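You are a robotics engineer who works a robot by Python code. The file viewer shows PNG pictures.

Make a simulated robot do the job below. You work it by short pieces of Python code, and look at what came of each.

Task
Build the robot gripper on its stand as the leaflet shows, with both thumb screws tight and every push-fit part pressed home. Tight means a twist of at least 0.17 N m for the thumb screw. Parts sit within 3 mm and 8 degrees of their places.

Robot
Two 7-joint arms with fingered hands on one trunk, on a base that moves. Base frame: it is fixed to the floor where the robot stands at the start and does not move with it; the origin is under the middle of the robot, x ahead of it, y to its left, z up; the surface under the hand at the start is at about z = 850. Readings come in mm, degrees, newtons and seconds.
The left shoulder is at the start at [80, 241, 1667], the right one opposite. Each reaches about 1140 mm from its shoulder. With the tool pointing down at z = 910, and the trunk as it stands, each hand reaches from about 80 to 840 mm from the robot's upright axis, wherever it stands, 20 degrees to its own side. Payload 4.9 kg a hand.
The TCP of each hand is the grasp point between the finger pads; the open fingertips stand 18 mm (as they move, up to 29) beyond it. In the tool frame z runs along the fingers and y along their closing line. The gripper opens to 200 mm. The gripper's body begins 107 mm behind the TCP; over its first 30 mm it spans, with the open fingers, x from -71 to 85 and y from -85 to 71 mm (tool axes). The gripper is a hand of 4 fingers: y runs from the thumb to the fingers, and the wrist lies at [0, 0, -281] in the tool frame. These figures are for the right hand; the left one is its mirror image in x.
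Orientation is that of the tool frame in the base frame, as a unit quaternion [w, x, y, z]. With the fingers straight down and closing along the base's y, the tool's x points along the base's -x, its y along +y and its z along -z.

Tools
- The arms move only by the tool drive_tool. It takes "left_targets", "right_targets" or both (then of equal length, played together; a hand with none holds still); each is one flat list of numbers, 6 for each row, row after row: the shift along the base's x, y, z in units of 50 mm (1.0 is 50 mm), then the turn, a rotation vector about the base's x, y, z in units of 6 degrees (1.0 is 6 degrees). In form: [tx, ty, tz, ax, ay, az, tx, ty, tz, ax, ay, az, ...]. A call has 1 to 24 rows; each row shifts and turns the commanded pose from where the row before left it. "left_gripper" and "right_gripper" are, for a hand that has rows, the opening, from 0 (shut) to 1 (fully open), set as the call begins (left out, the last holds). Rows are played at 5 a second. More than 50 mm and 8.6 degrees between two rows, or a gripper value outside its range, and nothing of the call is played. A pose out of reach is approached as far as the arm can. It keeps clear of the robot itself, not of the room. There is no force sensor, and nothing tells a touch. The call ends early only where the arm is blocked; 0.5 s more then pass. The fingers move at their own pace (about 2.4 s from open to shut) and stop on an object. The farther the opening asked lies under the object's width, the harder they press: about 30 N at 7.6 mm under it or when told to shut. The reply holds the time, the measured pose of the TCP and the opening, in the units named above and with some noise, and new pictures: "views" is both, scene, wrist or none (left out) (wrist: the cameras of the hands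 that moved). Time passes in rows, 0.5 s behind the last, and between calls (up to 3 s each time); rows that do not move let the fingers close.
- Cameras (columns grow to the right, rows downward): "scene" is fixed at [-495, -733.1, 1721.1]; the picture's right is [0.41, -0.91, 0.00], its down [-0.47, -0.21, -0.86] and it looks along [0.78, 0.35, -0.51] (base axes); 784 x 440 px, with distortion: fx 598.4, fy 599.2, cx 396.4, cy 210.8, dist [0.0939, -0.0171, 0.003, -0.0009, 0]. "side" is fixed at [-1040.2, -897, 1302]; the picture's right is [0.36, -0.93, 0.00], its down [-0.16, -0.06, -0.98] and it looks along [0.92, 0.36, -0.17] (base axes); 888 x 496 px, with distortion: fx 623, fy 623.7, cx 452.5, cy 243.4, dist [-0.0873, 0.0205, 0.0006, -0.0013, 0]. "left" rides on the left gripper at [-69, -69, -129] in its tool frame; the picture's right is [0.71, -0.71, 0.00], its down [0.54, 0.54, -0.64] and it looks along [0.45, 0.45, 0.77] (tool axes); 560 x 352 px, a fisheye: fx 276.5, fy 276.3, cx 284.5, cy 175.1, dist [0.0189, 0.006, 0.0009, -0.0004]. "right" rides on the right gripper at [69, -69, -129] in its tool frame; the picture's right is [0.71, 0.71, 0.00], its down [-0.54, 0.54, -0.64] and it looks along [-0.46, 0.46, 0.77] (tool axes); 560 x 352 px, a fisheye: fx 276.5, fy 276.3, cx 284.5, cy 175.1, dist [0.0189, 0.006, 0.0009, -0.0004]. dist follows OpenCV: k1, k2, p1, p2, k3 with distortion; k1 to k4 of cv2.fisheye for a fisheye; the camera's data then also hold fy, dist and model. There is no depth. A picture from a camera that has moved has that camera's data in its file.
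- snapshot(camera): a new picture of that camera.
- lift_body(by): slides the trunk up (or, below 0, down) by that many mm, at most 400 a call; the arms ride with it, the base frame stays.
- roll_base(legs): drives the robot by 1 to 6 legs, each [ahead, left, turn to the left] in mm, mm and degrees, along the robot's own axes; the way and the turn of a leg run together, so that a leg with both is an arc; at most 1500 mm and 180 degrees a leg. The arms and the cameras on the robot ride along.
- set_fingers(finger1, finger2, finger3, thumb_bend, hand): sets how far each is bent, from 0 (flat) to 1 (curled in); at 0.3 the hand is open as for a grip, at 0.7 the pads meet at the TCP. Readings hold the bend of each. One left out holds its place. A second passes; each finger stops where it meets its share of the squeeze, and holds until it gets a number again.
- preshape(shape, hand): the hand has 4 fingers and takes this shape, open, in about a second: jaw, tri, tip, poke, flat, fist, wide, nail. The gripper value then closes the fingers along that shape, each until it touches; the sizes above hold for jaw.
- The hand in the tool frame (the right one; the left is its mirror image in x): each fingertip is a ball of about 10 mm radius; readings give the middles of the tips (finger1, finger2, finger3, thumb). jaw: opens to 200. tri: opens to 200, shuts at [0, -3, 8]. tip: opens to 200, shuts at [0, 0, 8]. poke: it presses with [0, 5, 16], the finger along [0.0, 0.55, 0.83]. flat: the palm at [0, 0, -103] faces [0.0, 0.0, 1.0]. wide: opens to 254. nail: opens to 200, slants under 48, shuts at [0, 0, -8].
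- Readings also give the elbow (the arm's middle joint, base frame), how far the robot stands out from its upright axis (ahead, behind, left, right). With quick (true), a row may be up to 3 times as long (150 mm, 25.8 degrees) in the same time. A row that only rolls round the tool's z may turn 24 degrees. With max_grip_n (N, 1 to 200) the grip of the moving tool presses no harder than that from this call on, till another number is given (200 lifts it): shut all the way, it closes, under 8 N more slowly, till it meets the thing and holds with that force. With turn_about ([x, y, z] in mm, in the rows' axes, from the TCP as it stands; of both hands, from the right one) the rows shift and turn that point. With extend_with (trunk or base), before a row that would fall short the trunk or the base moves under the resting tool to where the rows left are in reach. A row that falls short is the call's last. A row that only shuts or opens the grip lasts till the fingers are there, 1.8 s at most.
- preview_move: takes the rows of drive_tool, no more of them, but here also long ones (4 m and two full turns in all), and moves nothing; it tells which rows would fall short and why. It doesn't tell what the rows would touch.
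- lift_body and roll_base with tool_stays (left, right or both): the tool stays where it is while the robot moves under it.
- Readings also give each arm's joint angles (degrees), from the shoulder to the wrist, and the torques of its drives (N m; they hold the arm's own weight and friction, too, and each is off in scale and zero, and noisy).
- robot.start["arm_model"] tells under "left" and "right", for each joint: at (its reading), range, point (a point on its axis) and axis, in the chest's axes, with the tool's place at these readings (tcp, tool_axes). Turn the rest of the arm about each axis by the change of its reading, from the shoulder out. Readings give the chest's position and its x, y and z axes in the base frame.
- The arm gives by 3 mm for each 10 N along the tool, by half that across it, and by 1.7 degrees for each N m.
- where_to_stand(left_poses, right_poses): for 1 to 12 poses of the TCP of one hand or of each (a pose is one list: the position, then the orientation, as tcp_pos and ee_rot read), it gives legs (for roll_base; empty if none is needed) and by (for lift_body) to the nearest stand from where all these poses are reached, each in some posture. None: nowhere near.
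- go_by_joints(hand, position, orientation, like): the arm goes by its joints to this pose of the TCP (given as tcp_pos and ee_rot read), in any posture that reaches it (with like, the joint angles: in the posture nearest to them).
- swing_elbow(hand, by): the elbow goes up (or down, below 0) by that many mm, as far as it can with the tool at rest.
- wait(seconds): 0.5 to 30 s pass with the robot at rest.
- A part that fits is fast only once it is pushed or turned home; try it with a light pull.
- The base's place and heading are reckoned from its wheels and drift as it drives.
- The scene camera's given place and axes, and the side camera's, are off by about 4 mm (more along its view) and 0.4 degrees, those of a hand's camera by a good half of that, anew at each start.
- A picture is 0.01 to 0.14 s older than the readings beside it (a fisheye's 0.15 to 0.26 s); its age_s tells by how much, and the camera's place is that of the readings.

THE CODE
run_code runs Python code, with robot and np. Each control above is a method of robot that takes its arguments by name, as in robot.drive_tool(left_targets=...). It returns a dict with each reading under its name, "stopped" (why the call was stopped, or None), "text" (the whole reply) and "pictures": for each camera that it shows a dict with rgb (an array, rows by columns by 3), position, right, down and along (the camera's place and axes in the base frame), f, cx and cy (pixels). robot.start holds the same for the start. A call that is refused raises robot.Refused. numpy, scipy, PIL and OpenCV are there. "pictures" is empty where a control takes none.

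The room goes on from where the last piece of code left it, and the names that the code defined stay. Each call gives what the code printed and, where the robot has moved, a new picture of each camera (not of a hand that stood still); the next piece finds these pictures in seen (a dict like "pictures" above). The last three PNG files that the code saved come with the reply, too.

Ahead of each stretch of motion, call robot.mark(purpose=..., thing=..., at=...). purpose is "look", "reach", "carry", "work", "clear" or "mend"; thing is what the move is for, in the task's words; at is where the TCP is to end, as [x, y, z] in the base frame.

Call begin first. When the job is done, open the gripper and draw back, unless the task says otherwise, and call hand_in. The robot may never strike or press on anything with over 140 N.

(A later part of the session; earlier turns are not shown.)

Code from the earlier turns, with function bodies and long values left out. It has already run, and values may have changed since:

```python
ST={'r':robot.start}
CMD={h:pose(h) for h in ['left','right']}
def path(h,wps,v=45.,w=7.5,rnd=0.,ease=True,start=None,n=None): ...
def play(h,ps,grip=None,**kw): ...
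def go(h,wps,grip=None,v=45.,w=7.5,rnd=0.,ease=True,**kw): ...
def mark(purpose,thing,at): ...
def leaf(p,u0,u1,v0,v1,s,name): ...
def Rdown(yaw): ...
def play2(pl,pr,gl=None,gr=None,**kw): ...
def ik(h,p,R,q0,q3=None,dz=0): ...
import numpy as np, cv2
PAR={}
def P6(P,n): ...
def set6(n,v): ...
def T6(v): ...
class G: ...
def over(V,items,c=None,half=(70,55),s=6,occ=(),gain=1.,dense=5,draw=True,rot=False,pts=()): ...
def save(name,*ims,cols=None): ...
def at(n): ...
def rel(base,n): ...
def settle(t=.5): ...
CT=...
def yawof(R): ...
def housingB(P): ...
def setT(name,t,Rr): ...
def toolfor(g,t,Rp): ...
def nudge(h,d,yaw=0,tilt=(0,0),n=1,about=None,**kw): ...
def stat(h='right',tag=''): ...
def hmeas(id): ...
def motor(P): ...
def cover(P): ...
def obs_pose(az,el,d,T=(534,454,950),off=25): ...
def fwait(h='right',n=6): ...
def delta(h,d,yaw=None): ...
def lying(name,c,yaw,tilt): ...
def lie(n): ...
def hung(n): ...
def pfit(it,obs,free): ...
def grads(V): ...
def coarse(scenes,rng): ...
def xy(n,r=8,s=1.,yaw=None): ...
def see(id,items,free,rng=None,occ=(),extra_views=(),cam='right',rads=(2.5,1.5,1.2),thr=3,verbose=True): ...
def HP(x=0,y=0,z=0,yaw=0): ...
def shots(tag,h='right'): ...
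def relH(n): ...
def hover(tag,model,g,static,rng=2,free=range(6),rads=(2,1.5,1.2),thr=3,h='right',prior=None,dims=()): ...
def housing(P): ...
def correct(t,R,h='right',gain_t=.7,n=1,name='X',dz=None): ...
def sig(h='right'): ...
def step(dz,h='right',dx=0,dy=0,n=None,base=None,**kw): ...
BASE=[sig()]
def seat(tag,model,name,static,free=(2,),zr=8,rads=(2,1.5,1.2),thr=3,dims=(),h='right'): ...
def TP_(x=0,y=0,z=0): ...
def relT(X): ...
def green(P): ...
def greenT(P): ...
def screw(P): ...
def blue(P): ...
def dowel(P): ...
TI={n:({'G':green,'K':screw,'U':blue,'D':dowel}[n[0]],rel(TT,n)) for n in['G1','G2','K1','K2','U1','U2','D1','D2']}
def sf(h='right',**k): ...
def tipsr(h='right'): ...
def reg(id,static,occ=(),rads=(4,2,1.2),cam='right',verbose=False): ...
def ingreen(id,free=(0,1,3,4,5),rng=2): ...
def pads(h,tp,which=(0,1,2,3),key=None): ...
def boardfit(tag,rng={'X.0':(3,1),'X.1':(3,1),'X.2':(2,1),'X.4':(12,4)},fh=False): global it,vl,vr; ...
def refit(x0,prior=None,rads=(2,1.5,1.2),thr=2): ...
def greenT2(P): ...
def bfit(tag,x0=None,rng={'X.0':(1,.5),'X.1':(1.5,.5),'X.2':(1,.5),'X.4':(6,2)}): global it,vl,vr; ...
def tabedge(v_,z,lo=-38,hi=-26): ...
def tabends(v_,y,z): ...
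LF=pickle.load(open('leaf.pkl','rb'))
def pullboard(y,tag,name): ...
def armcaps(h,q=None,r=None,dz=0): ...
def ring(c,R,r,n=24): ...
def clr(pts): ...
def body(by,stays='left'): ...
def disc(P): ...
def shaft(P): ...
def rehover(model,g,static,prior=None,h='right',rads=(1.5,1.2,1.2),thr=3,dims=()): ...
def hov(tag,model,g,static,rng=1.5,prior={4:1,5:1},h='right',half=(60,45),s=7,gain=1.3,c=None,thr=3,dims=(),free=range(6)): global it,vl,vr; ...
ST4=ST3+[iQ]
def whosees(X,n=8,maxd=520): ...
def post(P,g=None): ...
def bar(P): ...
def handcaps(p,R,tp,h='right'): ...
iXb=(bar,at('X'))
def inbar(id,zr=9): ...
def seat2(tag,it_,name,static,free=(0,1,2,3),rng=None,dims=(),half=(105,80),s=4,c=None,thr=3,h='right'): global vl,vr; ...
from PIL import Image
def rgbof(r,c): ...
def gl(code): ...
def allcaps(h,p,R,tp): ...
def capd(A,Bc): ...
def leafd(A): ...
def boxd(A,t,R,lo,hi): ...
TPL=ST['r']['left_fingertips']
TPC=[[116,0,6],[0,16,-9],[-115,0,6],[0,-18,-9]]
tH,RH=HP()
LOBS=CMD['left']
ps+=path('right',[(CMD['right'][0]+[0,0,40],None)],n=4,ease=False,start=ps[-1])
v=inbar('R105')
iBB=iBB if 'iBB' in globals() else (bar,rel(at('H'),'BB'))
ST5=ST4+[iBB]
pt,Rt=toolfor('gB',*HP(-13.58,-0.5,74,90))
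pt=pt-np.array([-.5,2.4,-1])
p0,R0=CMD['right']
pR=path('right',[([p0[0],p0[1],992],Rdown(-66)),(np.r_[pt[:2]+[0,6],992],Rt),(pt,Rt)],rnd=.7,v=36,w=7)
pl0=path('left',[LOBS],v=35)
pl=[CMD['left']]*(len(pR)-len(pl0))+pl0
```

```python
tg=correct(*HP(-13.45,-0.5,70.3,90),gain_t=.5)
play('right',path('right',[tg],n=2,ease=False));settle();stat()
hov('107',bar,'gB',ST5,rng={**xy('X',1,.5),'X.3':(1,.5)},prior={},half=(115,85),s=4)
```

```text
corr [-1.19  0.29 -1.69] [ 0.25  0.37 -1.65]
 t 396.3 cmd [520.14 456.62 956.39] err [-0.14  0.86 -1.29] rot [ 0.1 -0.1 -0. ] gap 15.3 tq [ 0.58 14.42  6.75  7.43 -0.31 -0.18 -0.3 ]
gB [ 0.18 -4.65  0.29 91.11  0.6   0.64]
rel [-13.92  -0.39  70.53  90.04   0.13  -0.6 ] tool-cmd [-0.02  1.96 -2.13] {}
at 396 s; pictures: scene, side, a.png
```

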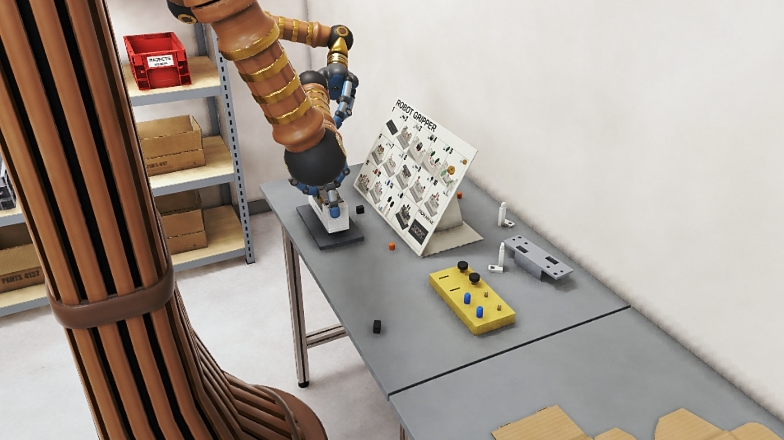

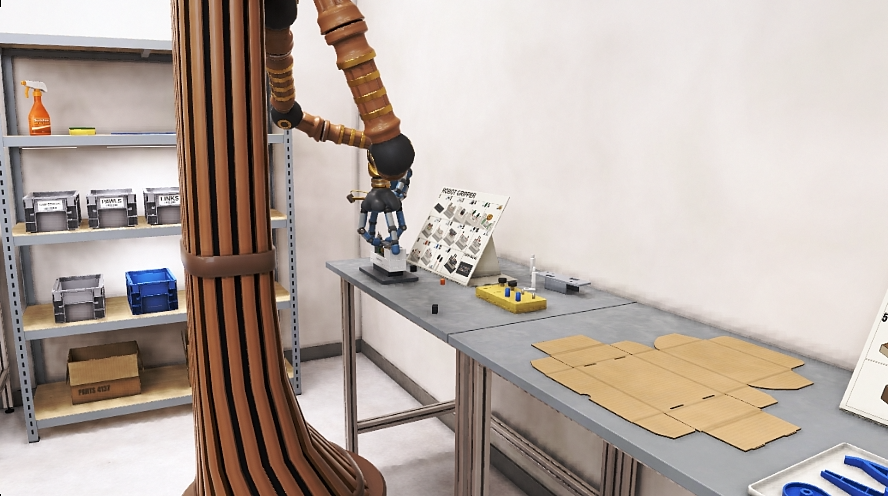

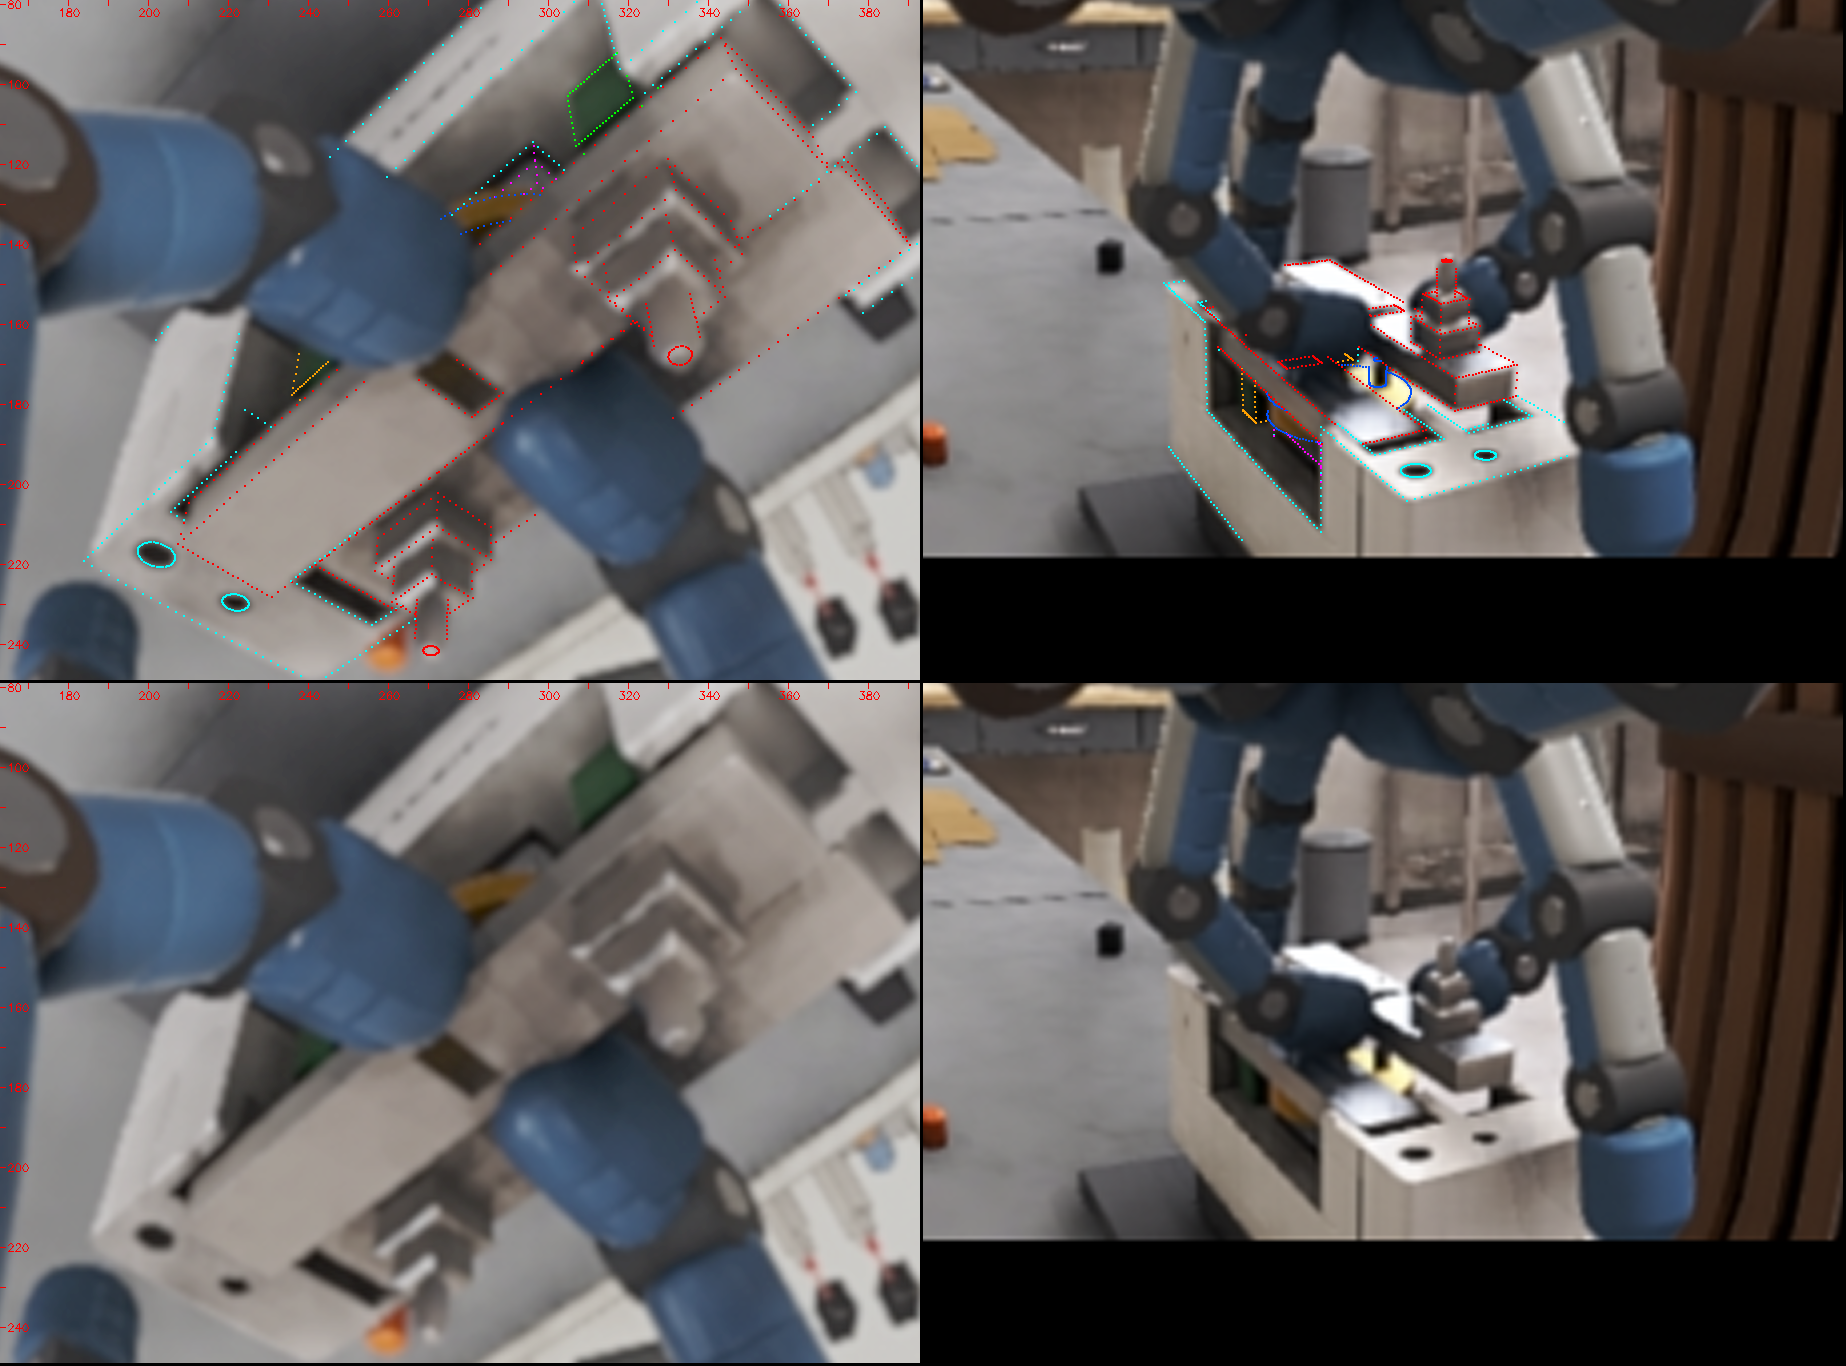

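```python
BASE[0]=sig()
step(-3.5,dx=.45,n=2);step(-2.5,n=1);settle()
hov('108',bar,'gB',ST5,rng={**xy('X',1,.5),'X.3':(1,.5),'X.4':(2,1)},prior={},half=(115,85),s=4);print(sig())
```

```text
cmdz 952.9 z 954.0 yield 2.4 F -0.5 gap 15.3 xyerr [-2.1   3.12] tips [-0.3 16.9 -8.8] [  0.1 -15.4  -9.2]
cmdz 950.4 z 951.4 yield 2.3 F 2.9 gap 15.9 xyerr [-1.1   1.47] tips [-0.3 16.9 -8.8] [  0.1 -15.4  -9.2]
gB [ 0.13 -4.75  0.61 90.53  0.22  0.04]
rel [-13.53  -0.41  66.49  89.47  -0.27  -1.3 ] tool-cmd [-0.02  2.03 -0.49] {}
(np.float64(1.0059607471288246), np.float64(15.140632816885528))
at 398 s; pictures: scene, right, side, a.png
```

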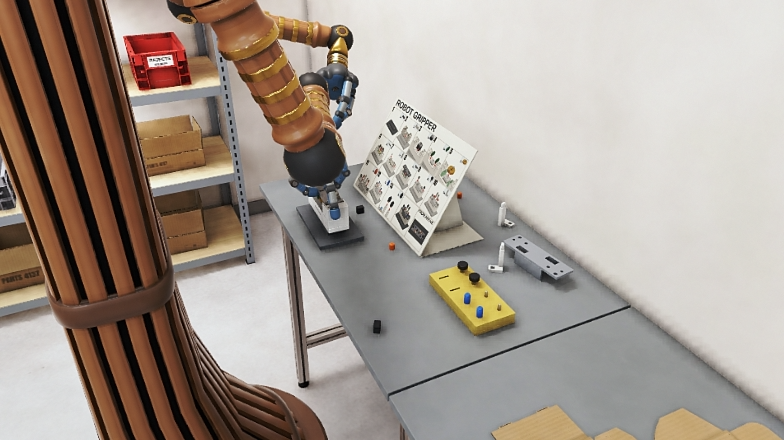

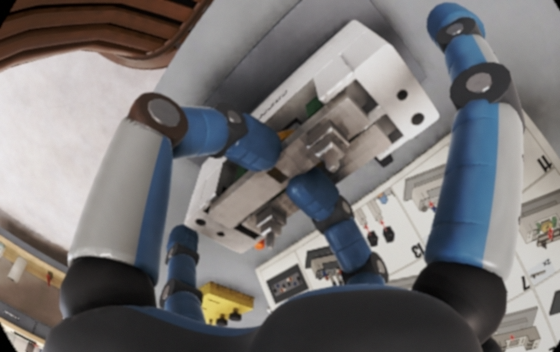

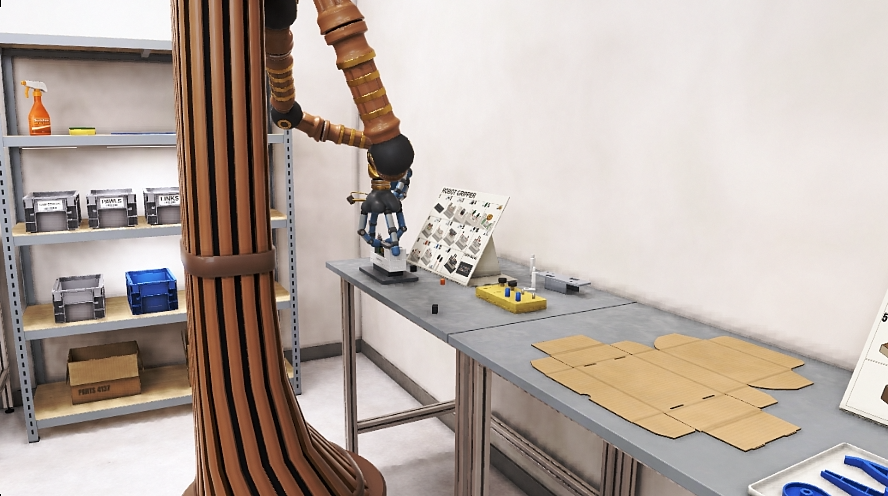

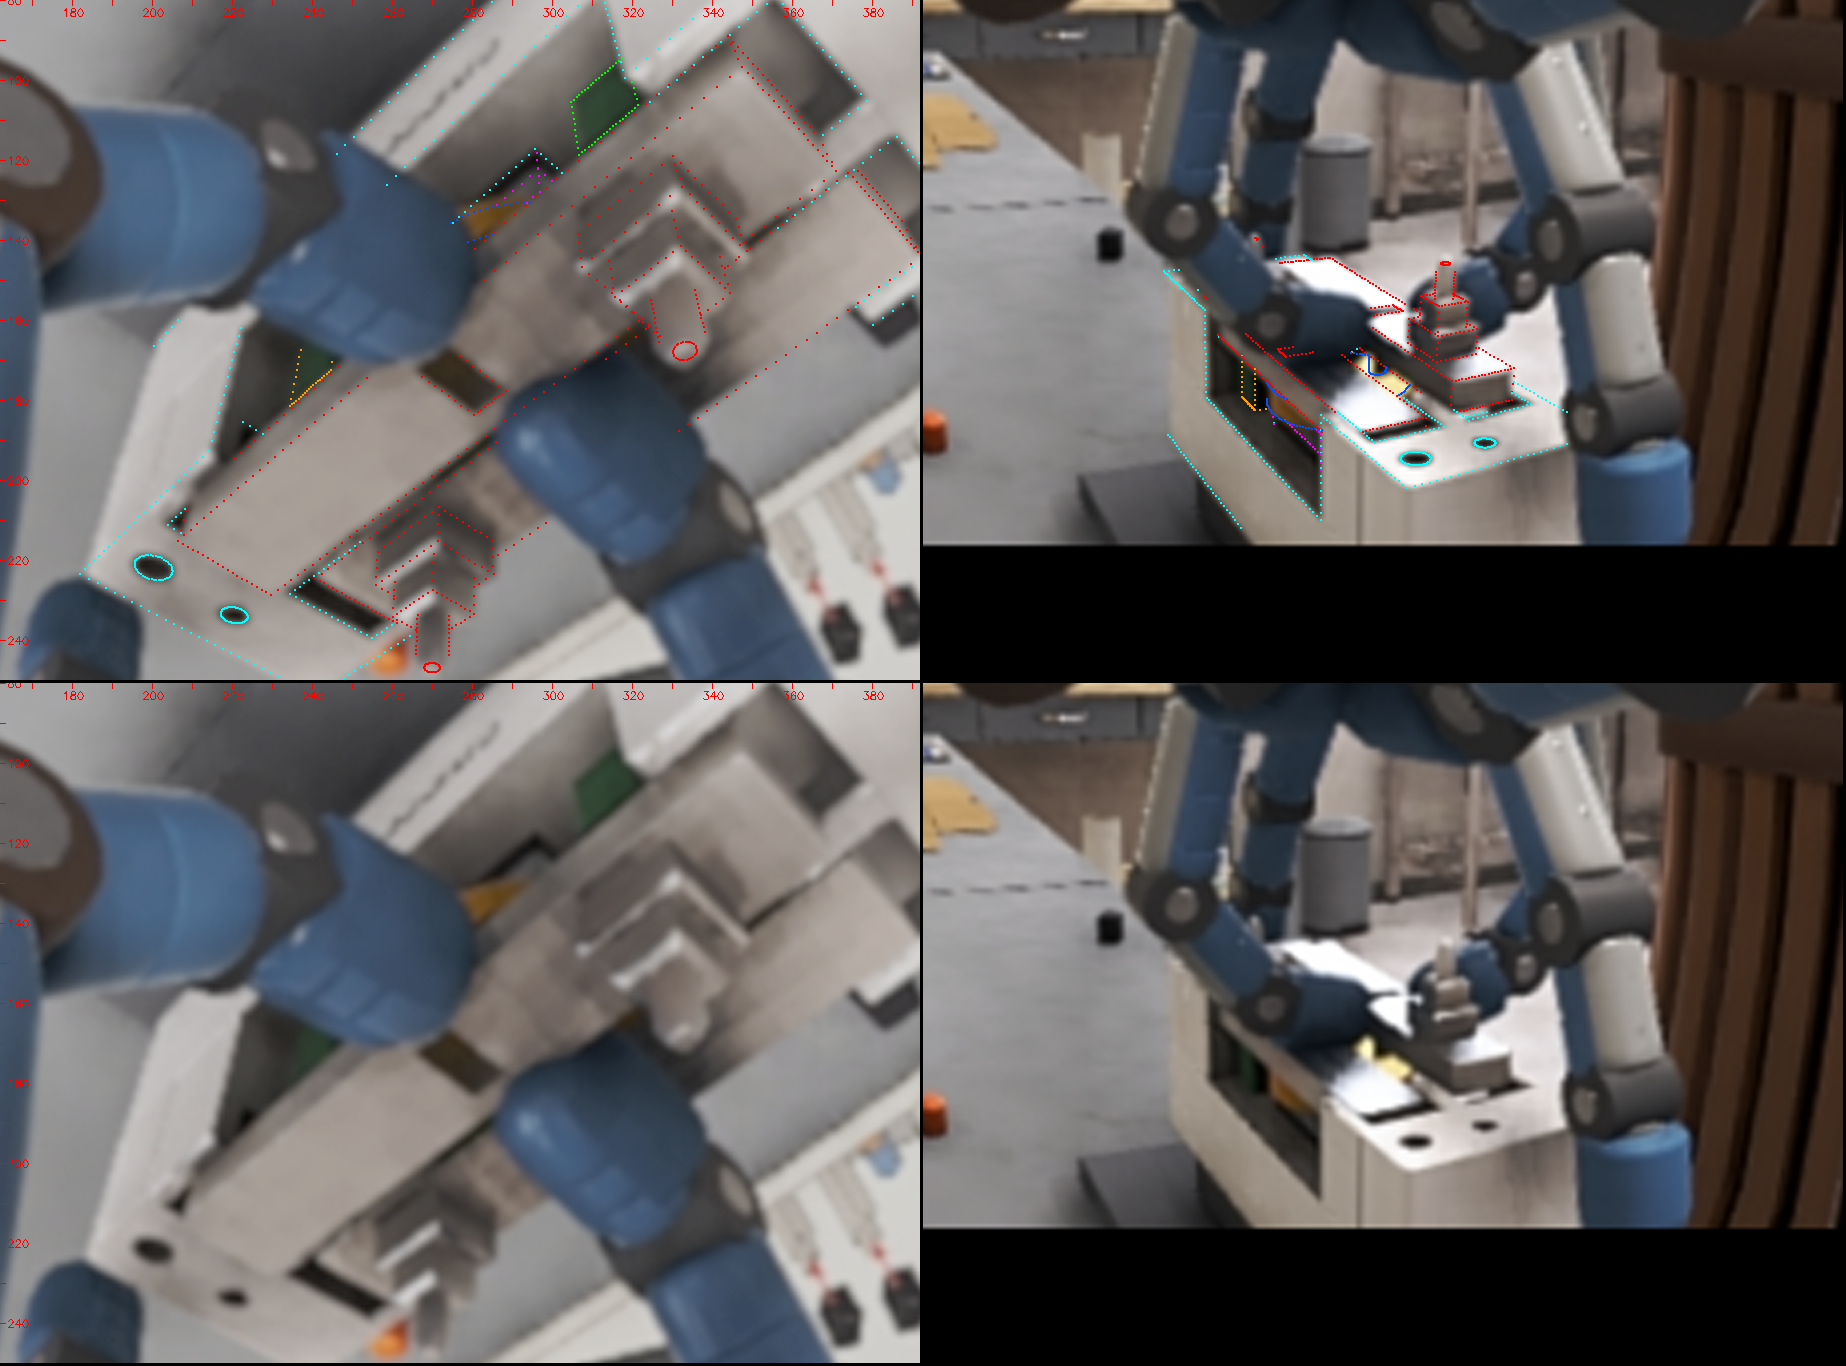

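```python
nudge('right',[0,0,-3],yaw=.35,n=2);settle();print(sig());tipsr()
hov('109',bar,'gB',ST5,rng={**xy('X',1,.5),'X.3':(1,.5),'X.4':(2,1)},prior={},half=(115,85),s=4)
```

```text
(np.float64(3.3059607471288928), np.float64(11.981915810729975))
[[115.8, -0.2, 5.6], [-0.2, 15.9, -9.4], [-115.6, 0.2, 6.7], [0.3, -17.1, -9.3]] [0.26, 0.73, 0.26, 0.62] 16.9
gB [-0.28 -4.65  1.23 90.51  0.16 -0.53]
rel [-13.52  -0.56  66.19  89.5   -0.31  -2.04] tool-cmd [0.41 1.76 1.6 ] {}
at 399 s; pictures: scene, side, a.png
```

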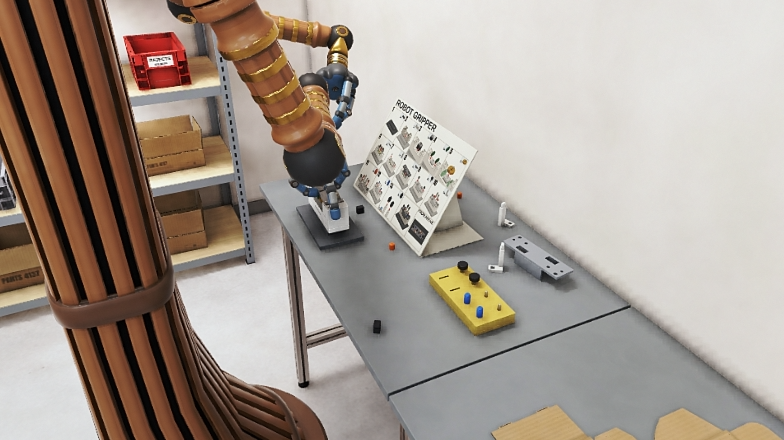

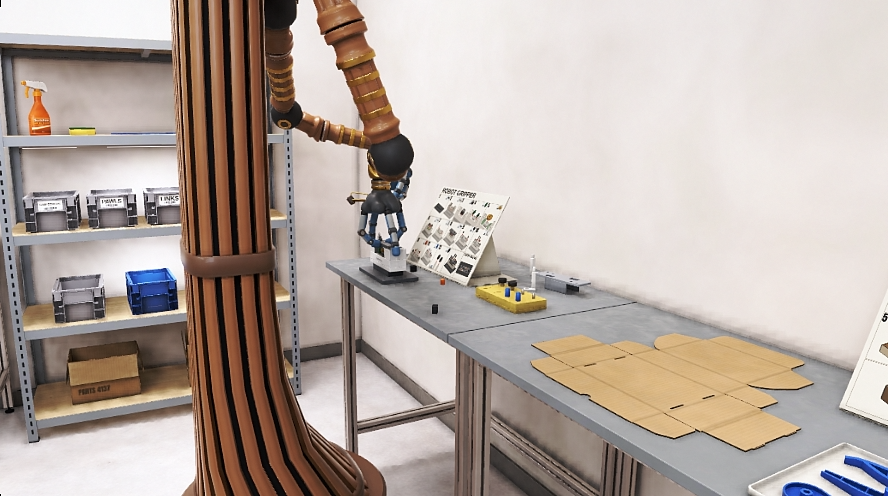

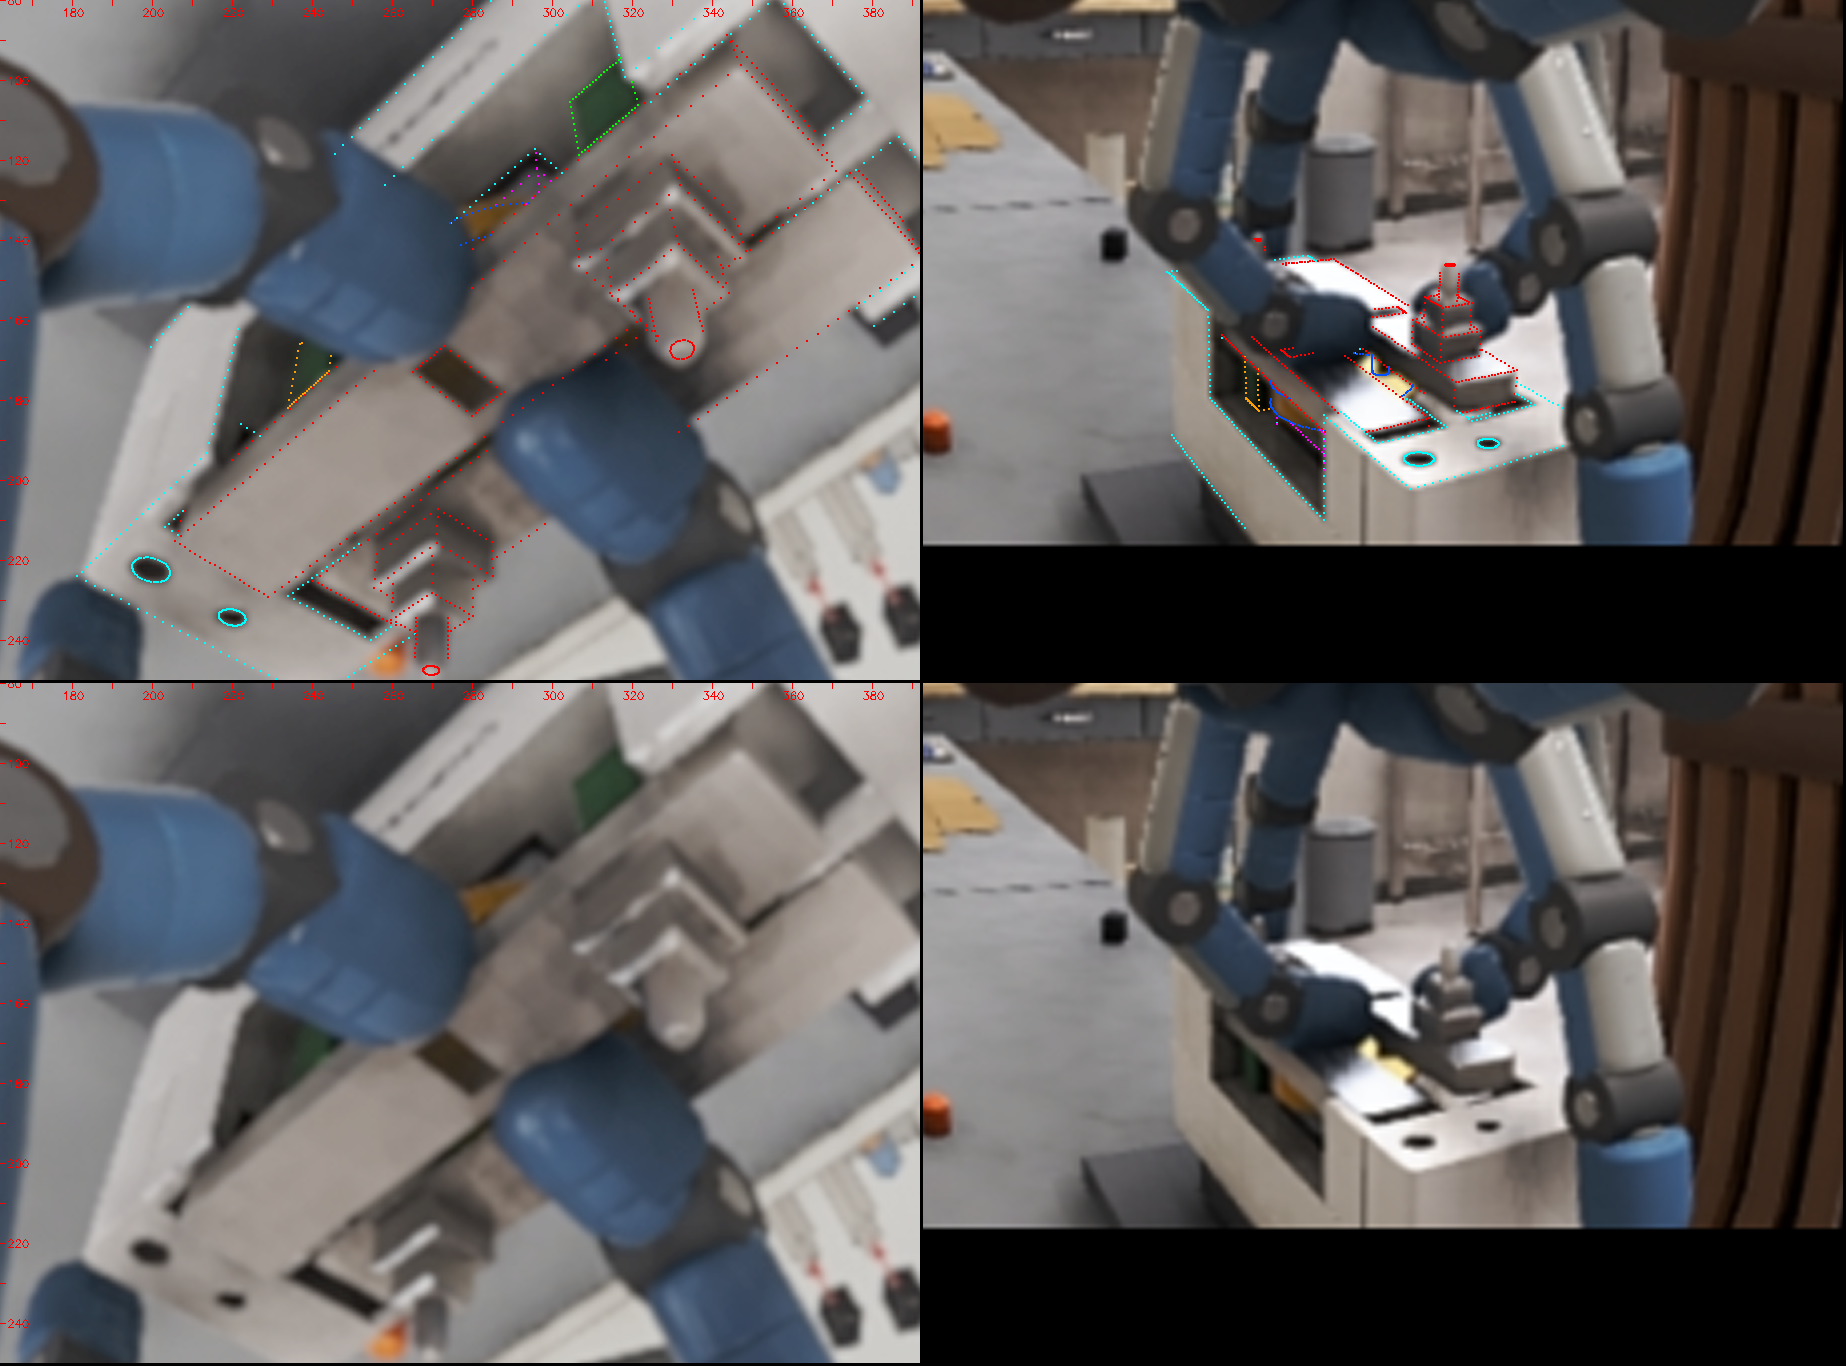

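```python
mark('clear','second slider',CMD['right'][0]+[0,0,28])
play('right',[CMD['right']]*2,grip=25/200,max_grip_n=200);fwait();tipsr()
go('right',[(CMD['right'][0]+[0,0,28],None)],v=12);settle()
set6('BF',[-13.5,-.5,57.7,90,0,0]);iBF=(bar,rel(at('H'),'BF'))
seat2('110',iBF,'BF',ST5,free=range(6),rng={2:(6,.5),1:(2,.5)},half=(115,85))
```

```text
[[117.4, 0.5, 4.8], [0.1, 19.9, -9.8], [-117.1, -0.8, 5.6], [0.5, -20.4, -8.9]] [0.25, 0.72, 0.25, 0.6] 25.4
BF [-13.46  -0.64  57.92  90.47  -0.16   0.92] {} tool-cmd [-0.15  2.51 -1.65]
at 403 s; pictures: scene, right, side, a.png
```

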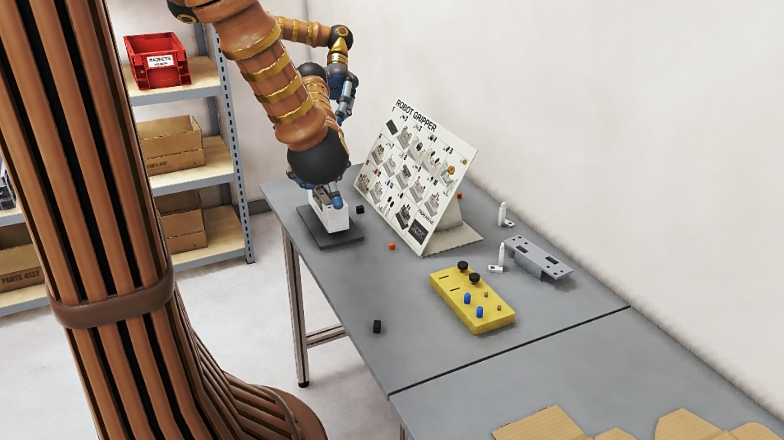

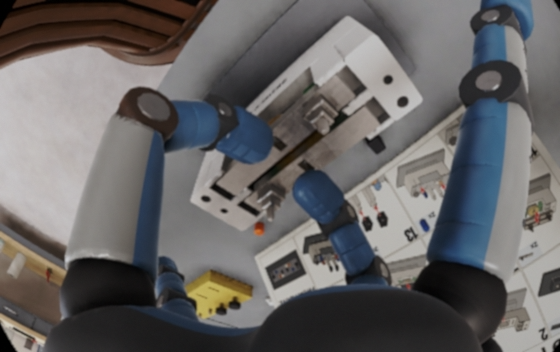

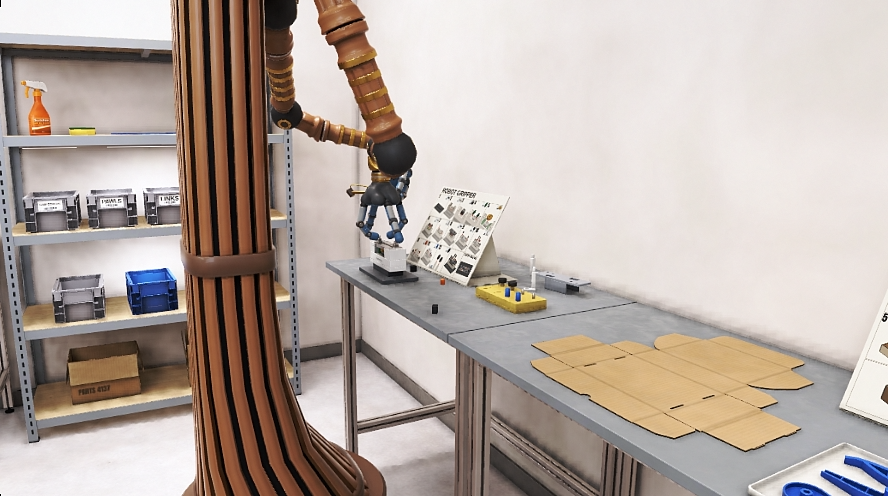

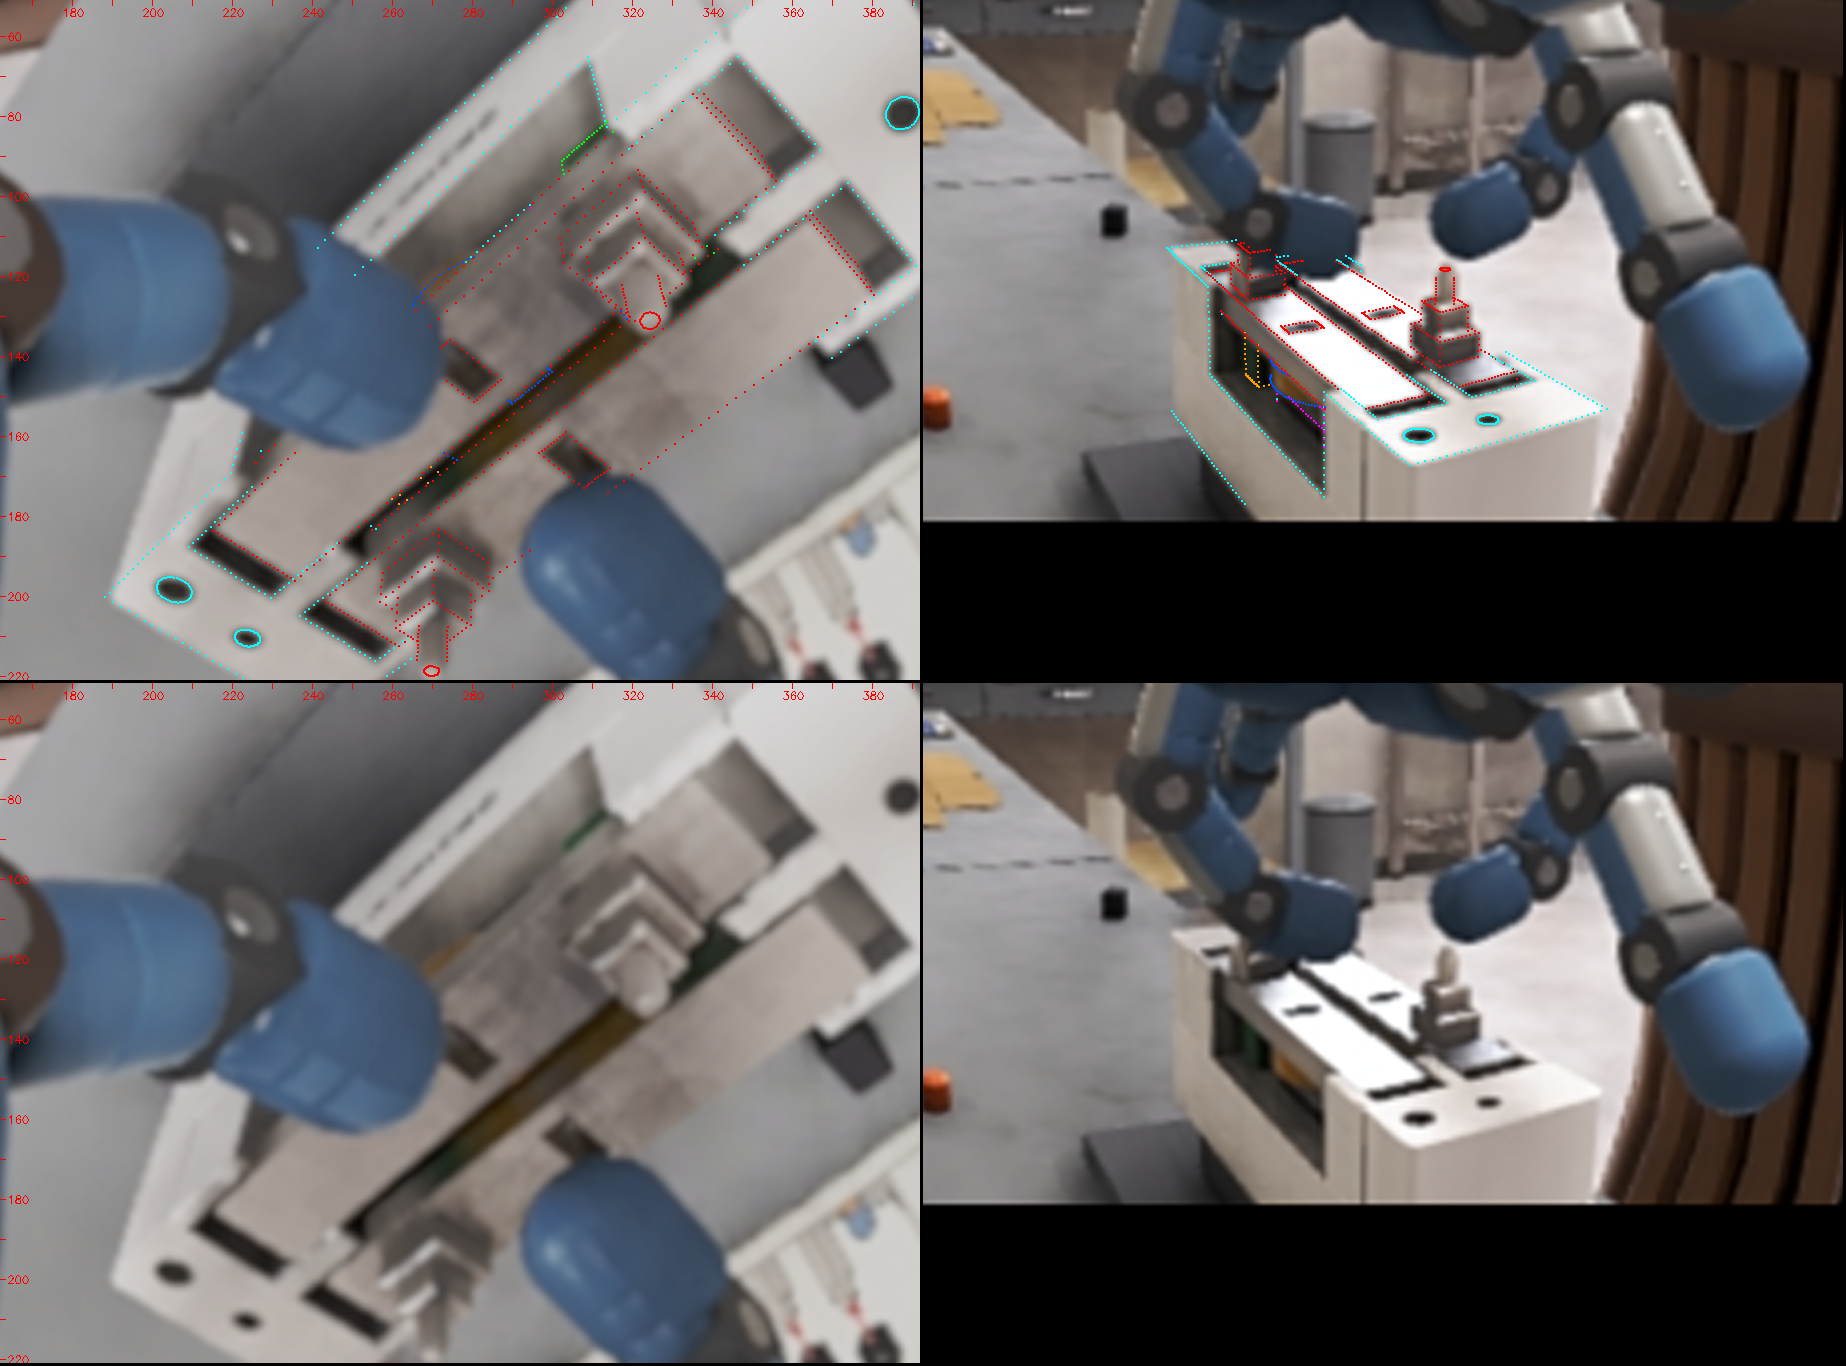

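```python
ST6=ST5+[iBF]
print({k:(type(v),list(v.keys())[:6] if isinstance(v,dict) else '') for k,v in LF.items()})
for k in ['L1','L2']:
    im=leaf(LF[k],0,435,0,305,3.5,None);Image.fromarray(im).save('a.png' if k=='L1' else 'b.png')
print(TI.keys())
```

```text
{'L1': (<class 'dict'>, ['position', 'right', 'down', 'along', 'f', 'cx']), 'L2': (<class 'dict'>, ['position', 'right', 'down', 'along', 'f', 'cx']), 'LP': (<class 'dict'>, [0, 1, 2]), 'sc0': (<class 'dict'>, ['position', 'right', 'down', 'along', 'f', 'cx']), 'sd0': (<class 'dict'>, ['position', 'right', 'down', 'along', 'f', 'cx'])}
dict_keys(['G1', 'G2', 'K1', 'K2', 'U1', 'U2', 'D1', 'D2'])
at 403 s; pictures: a.png, b.png
```

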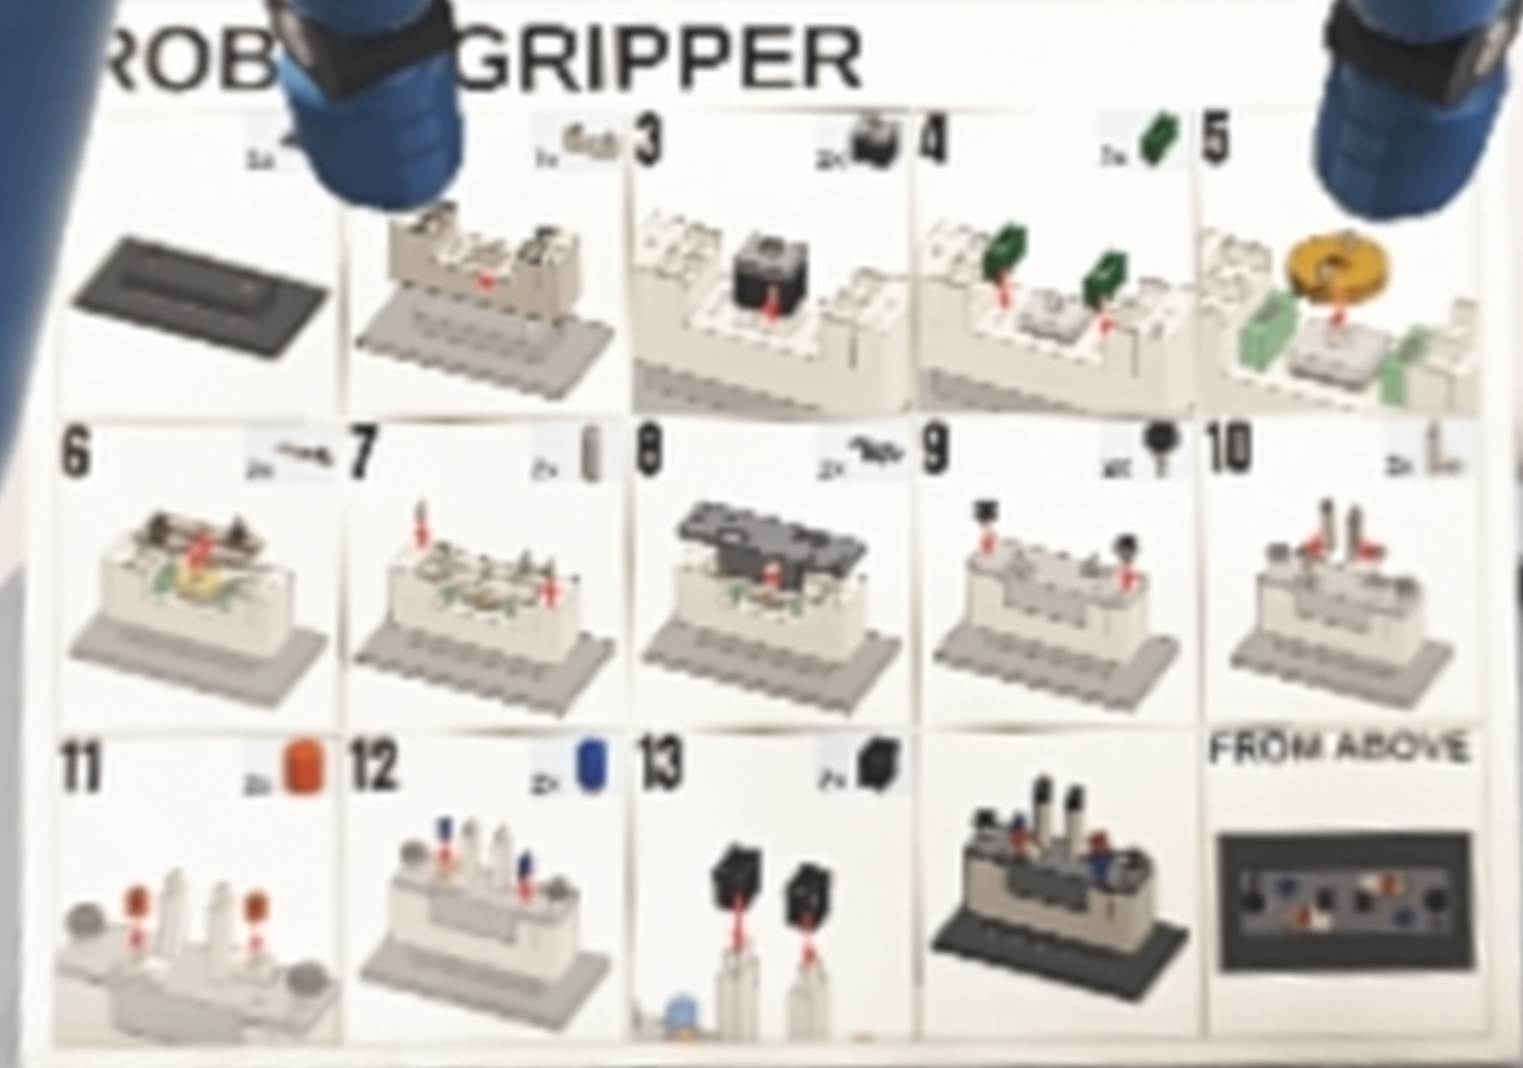

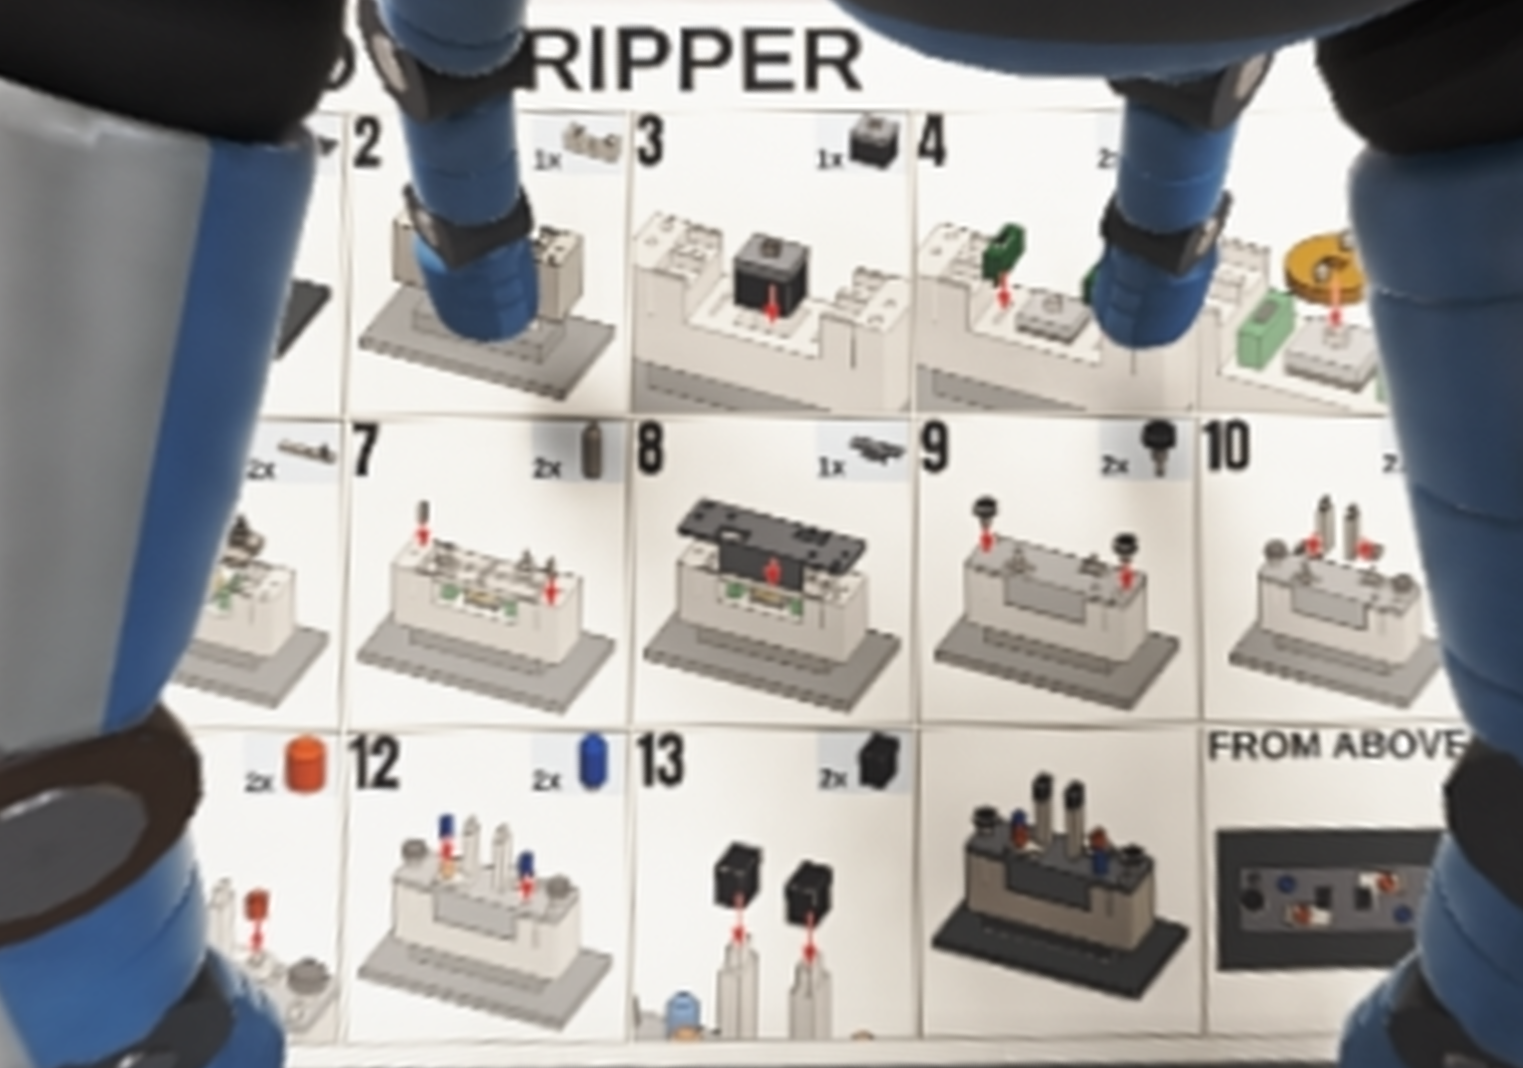

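```python
def TPJ(g): r=10+g/2;return [[r,0,8],[0,r,8],[-r,0,8],[0,-r,8]]
def TPT(g,ri=146): r=10+g/2;zi=np.interp(ri,[116,146],[6,-13]);return [[ri,0,zi],[0,r,8],[-ri,0,zi],[0,-r,8]]
print('left cam',LOBS[0]+LOBS[1]@CT['left'][0])
for d in ([20,100,15],[30,110,0],[10,120,0],[30,90,30]):
    Lp=(LOBS[0]+d,LOBS[1]);A=allcaps('left',*Lp,TPJ(70));q,e=ik('left',*Lp,np.array(ST['r']['left_joint angles']))
    a1=min(capd(allcaps('right',np.array([534,533,z]),Rdown(y),TPJ(45)),A) for y in range(0,360,30) for z in(965,1010))
    a2=min(capd(allcaps('right',np.array([553,532,z]),Rdown(y),TPJ(20)),A) for y in (45,100,135) for z in(965,1010))
    a3=min(capd(allcaps('right',np.array([534,470,z]),Rdown(y),TPT(20)),A) for y in (0,45,90,135) for z in(1030,1080))
    print(d,round(a1),round(a2),round(a3),'leaf',round(leafd(A)),q.round(0),round(e,2))
tT,RT=T6(P6(PAR,'T'));print(P6(PAR,'T'),[(k,P6(PAR,k)) for k in TI])
print([(k,TI[k][1](PAR,None)[0]) for k in TI])
```

```text
left cam [ 683.63  746.72 1081.54]
[20, 100, 15] 42 86 73 leaf 112 [-103.  -55.   83.   72.  106.  -99. -163.] 0.0
[30, 110, 0] 55 98 82 leaf 106 [-106.  -55.   83.   66.  106.  -99. -166.] 0.0
[10, 120, 0] 58 98 84 leaf 126 [-103.  -55.   82.   69.  105. -100. -166.] 0.0
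[30, 90, 30] 37 84 70 leaf 105 [-104.  -55.   84.   73.  106.  -99. -160.] 0.0
[711.63  11.83   0.     1.03   0.     0.  ] [('G1', array([-24.51,  25.18,  25.  ,   0.18,   0.  ,   0.  ])), ('G2', array([-24.48,  75.14,  25.  ,   0.01,   0.  ,   0.  ])), ('K1', array([25.78, 25.22, 45.89,  0.  ,  0.  ,  0.  ])), ('K2', array([26.16, 75.36, 45.59,  0.  ,  0.  ,  0.  ])), ('U1', array([-24.61, -24.79,  25.  ,   0.  ,   0.  ,   0.  ])), ('U2', array([-24.87, -74.82,  25.  ,   0.  ,   0.  ,   0.  ])), ('D1', array([ 25.03, -25.05,  36.76,   0.  ,   0.  ,   0.  ])), ('D2', array([ 24.93, -74.98,  36.87,   0.  ,   0.  ,   0.  ]))]
[('G1', array([686.67,  36.57, 876.19])), ('G2', array([685.81,  86.53, 876.19])), ('K1', array([736.95,  37.52, 897.07])), ('K2', array([736.43,  87.65, 896.78])), ('U1', array([687.46, -13.4 , 876.19])), ('U2', array([688.1 , -63.42, 876.19])), ('D1', array([737.1 , -12.77, 887.95])), ('D2', array([737.89, -62.69, 888.06]))]
at 403 s; pictures: none, as the robot has not moved
```

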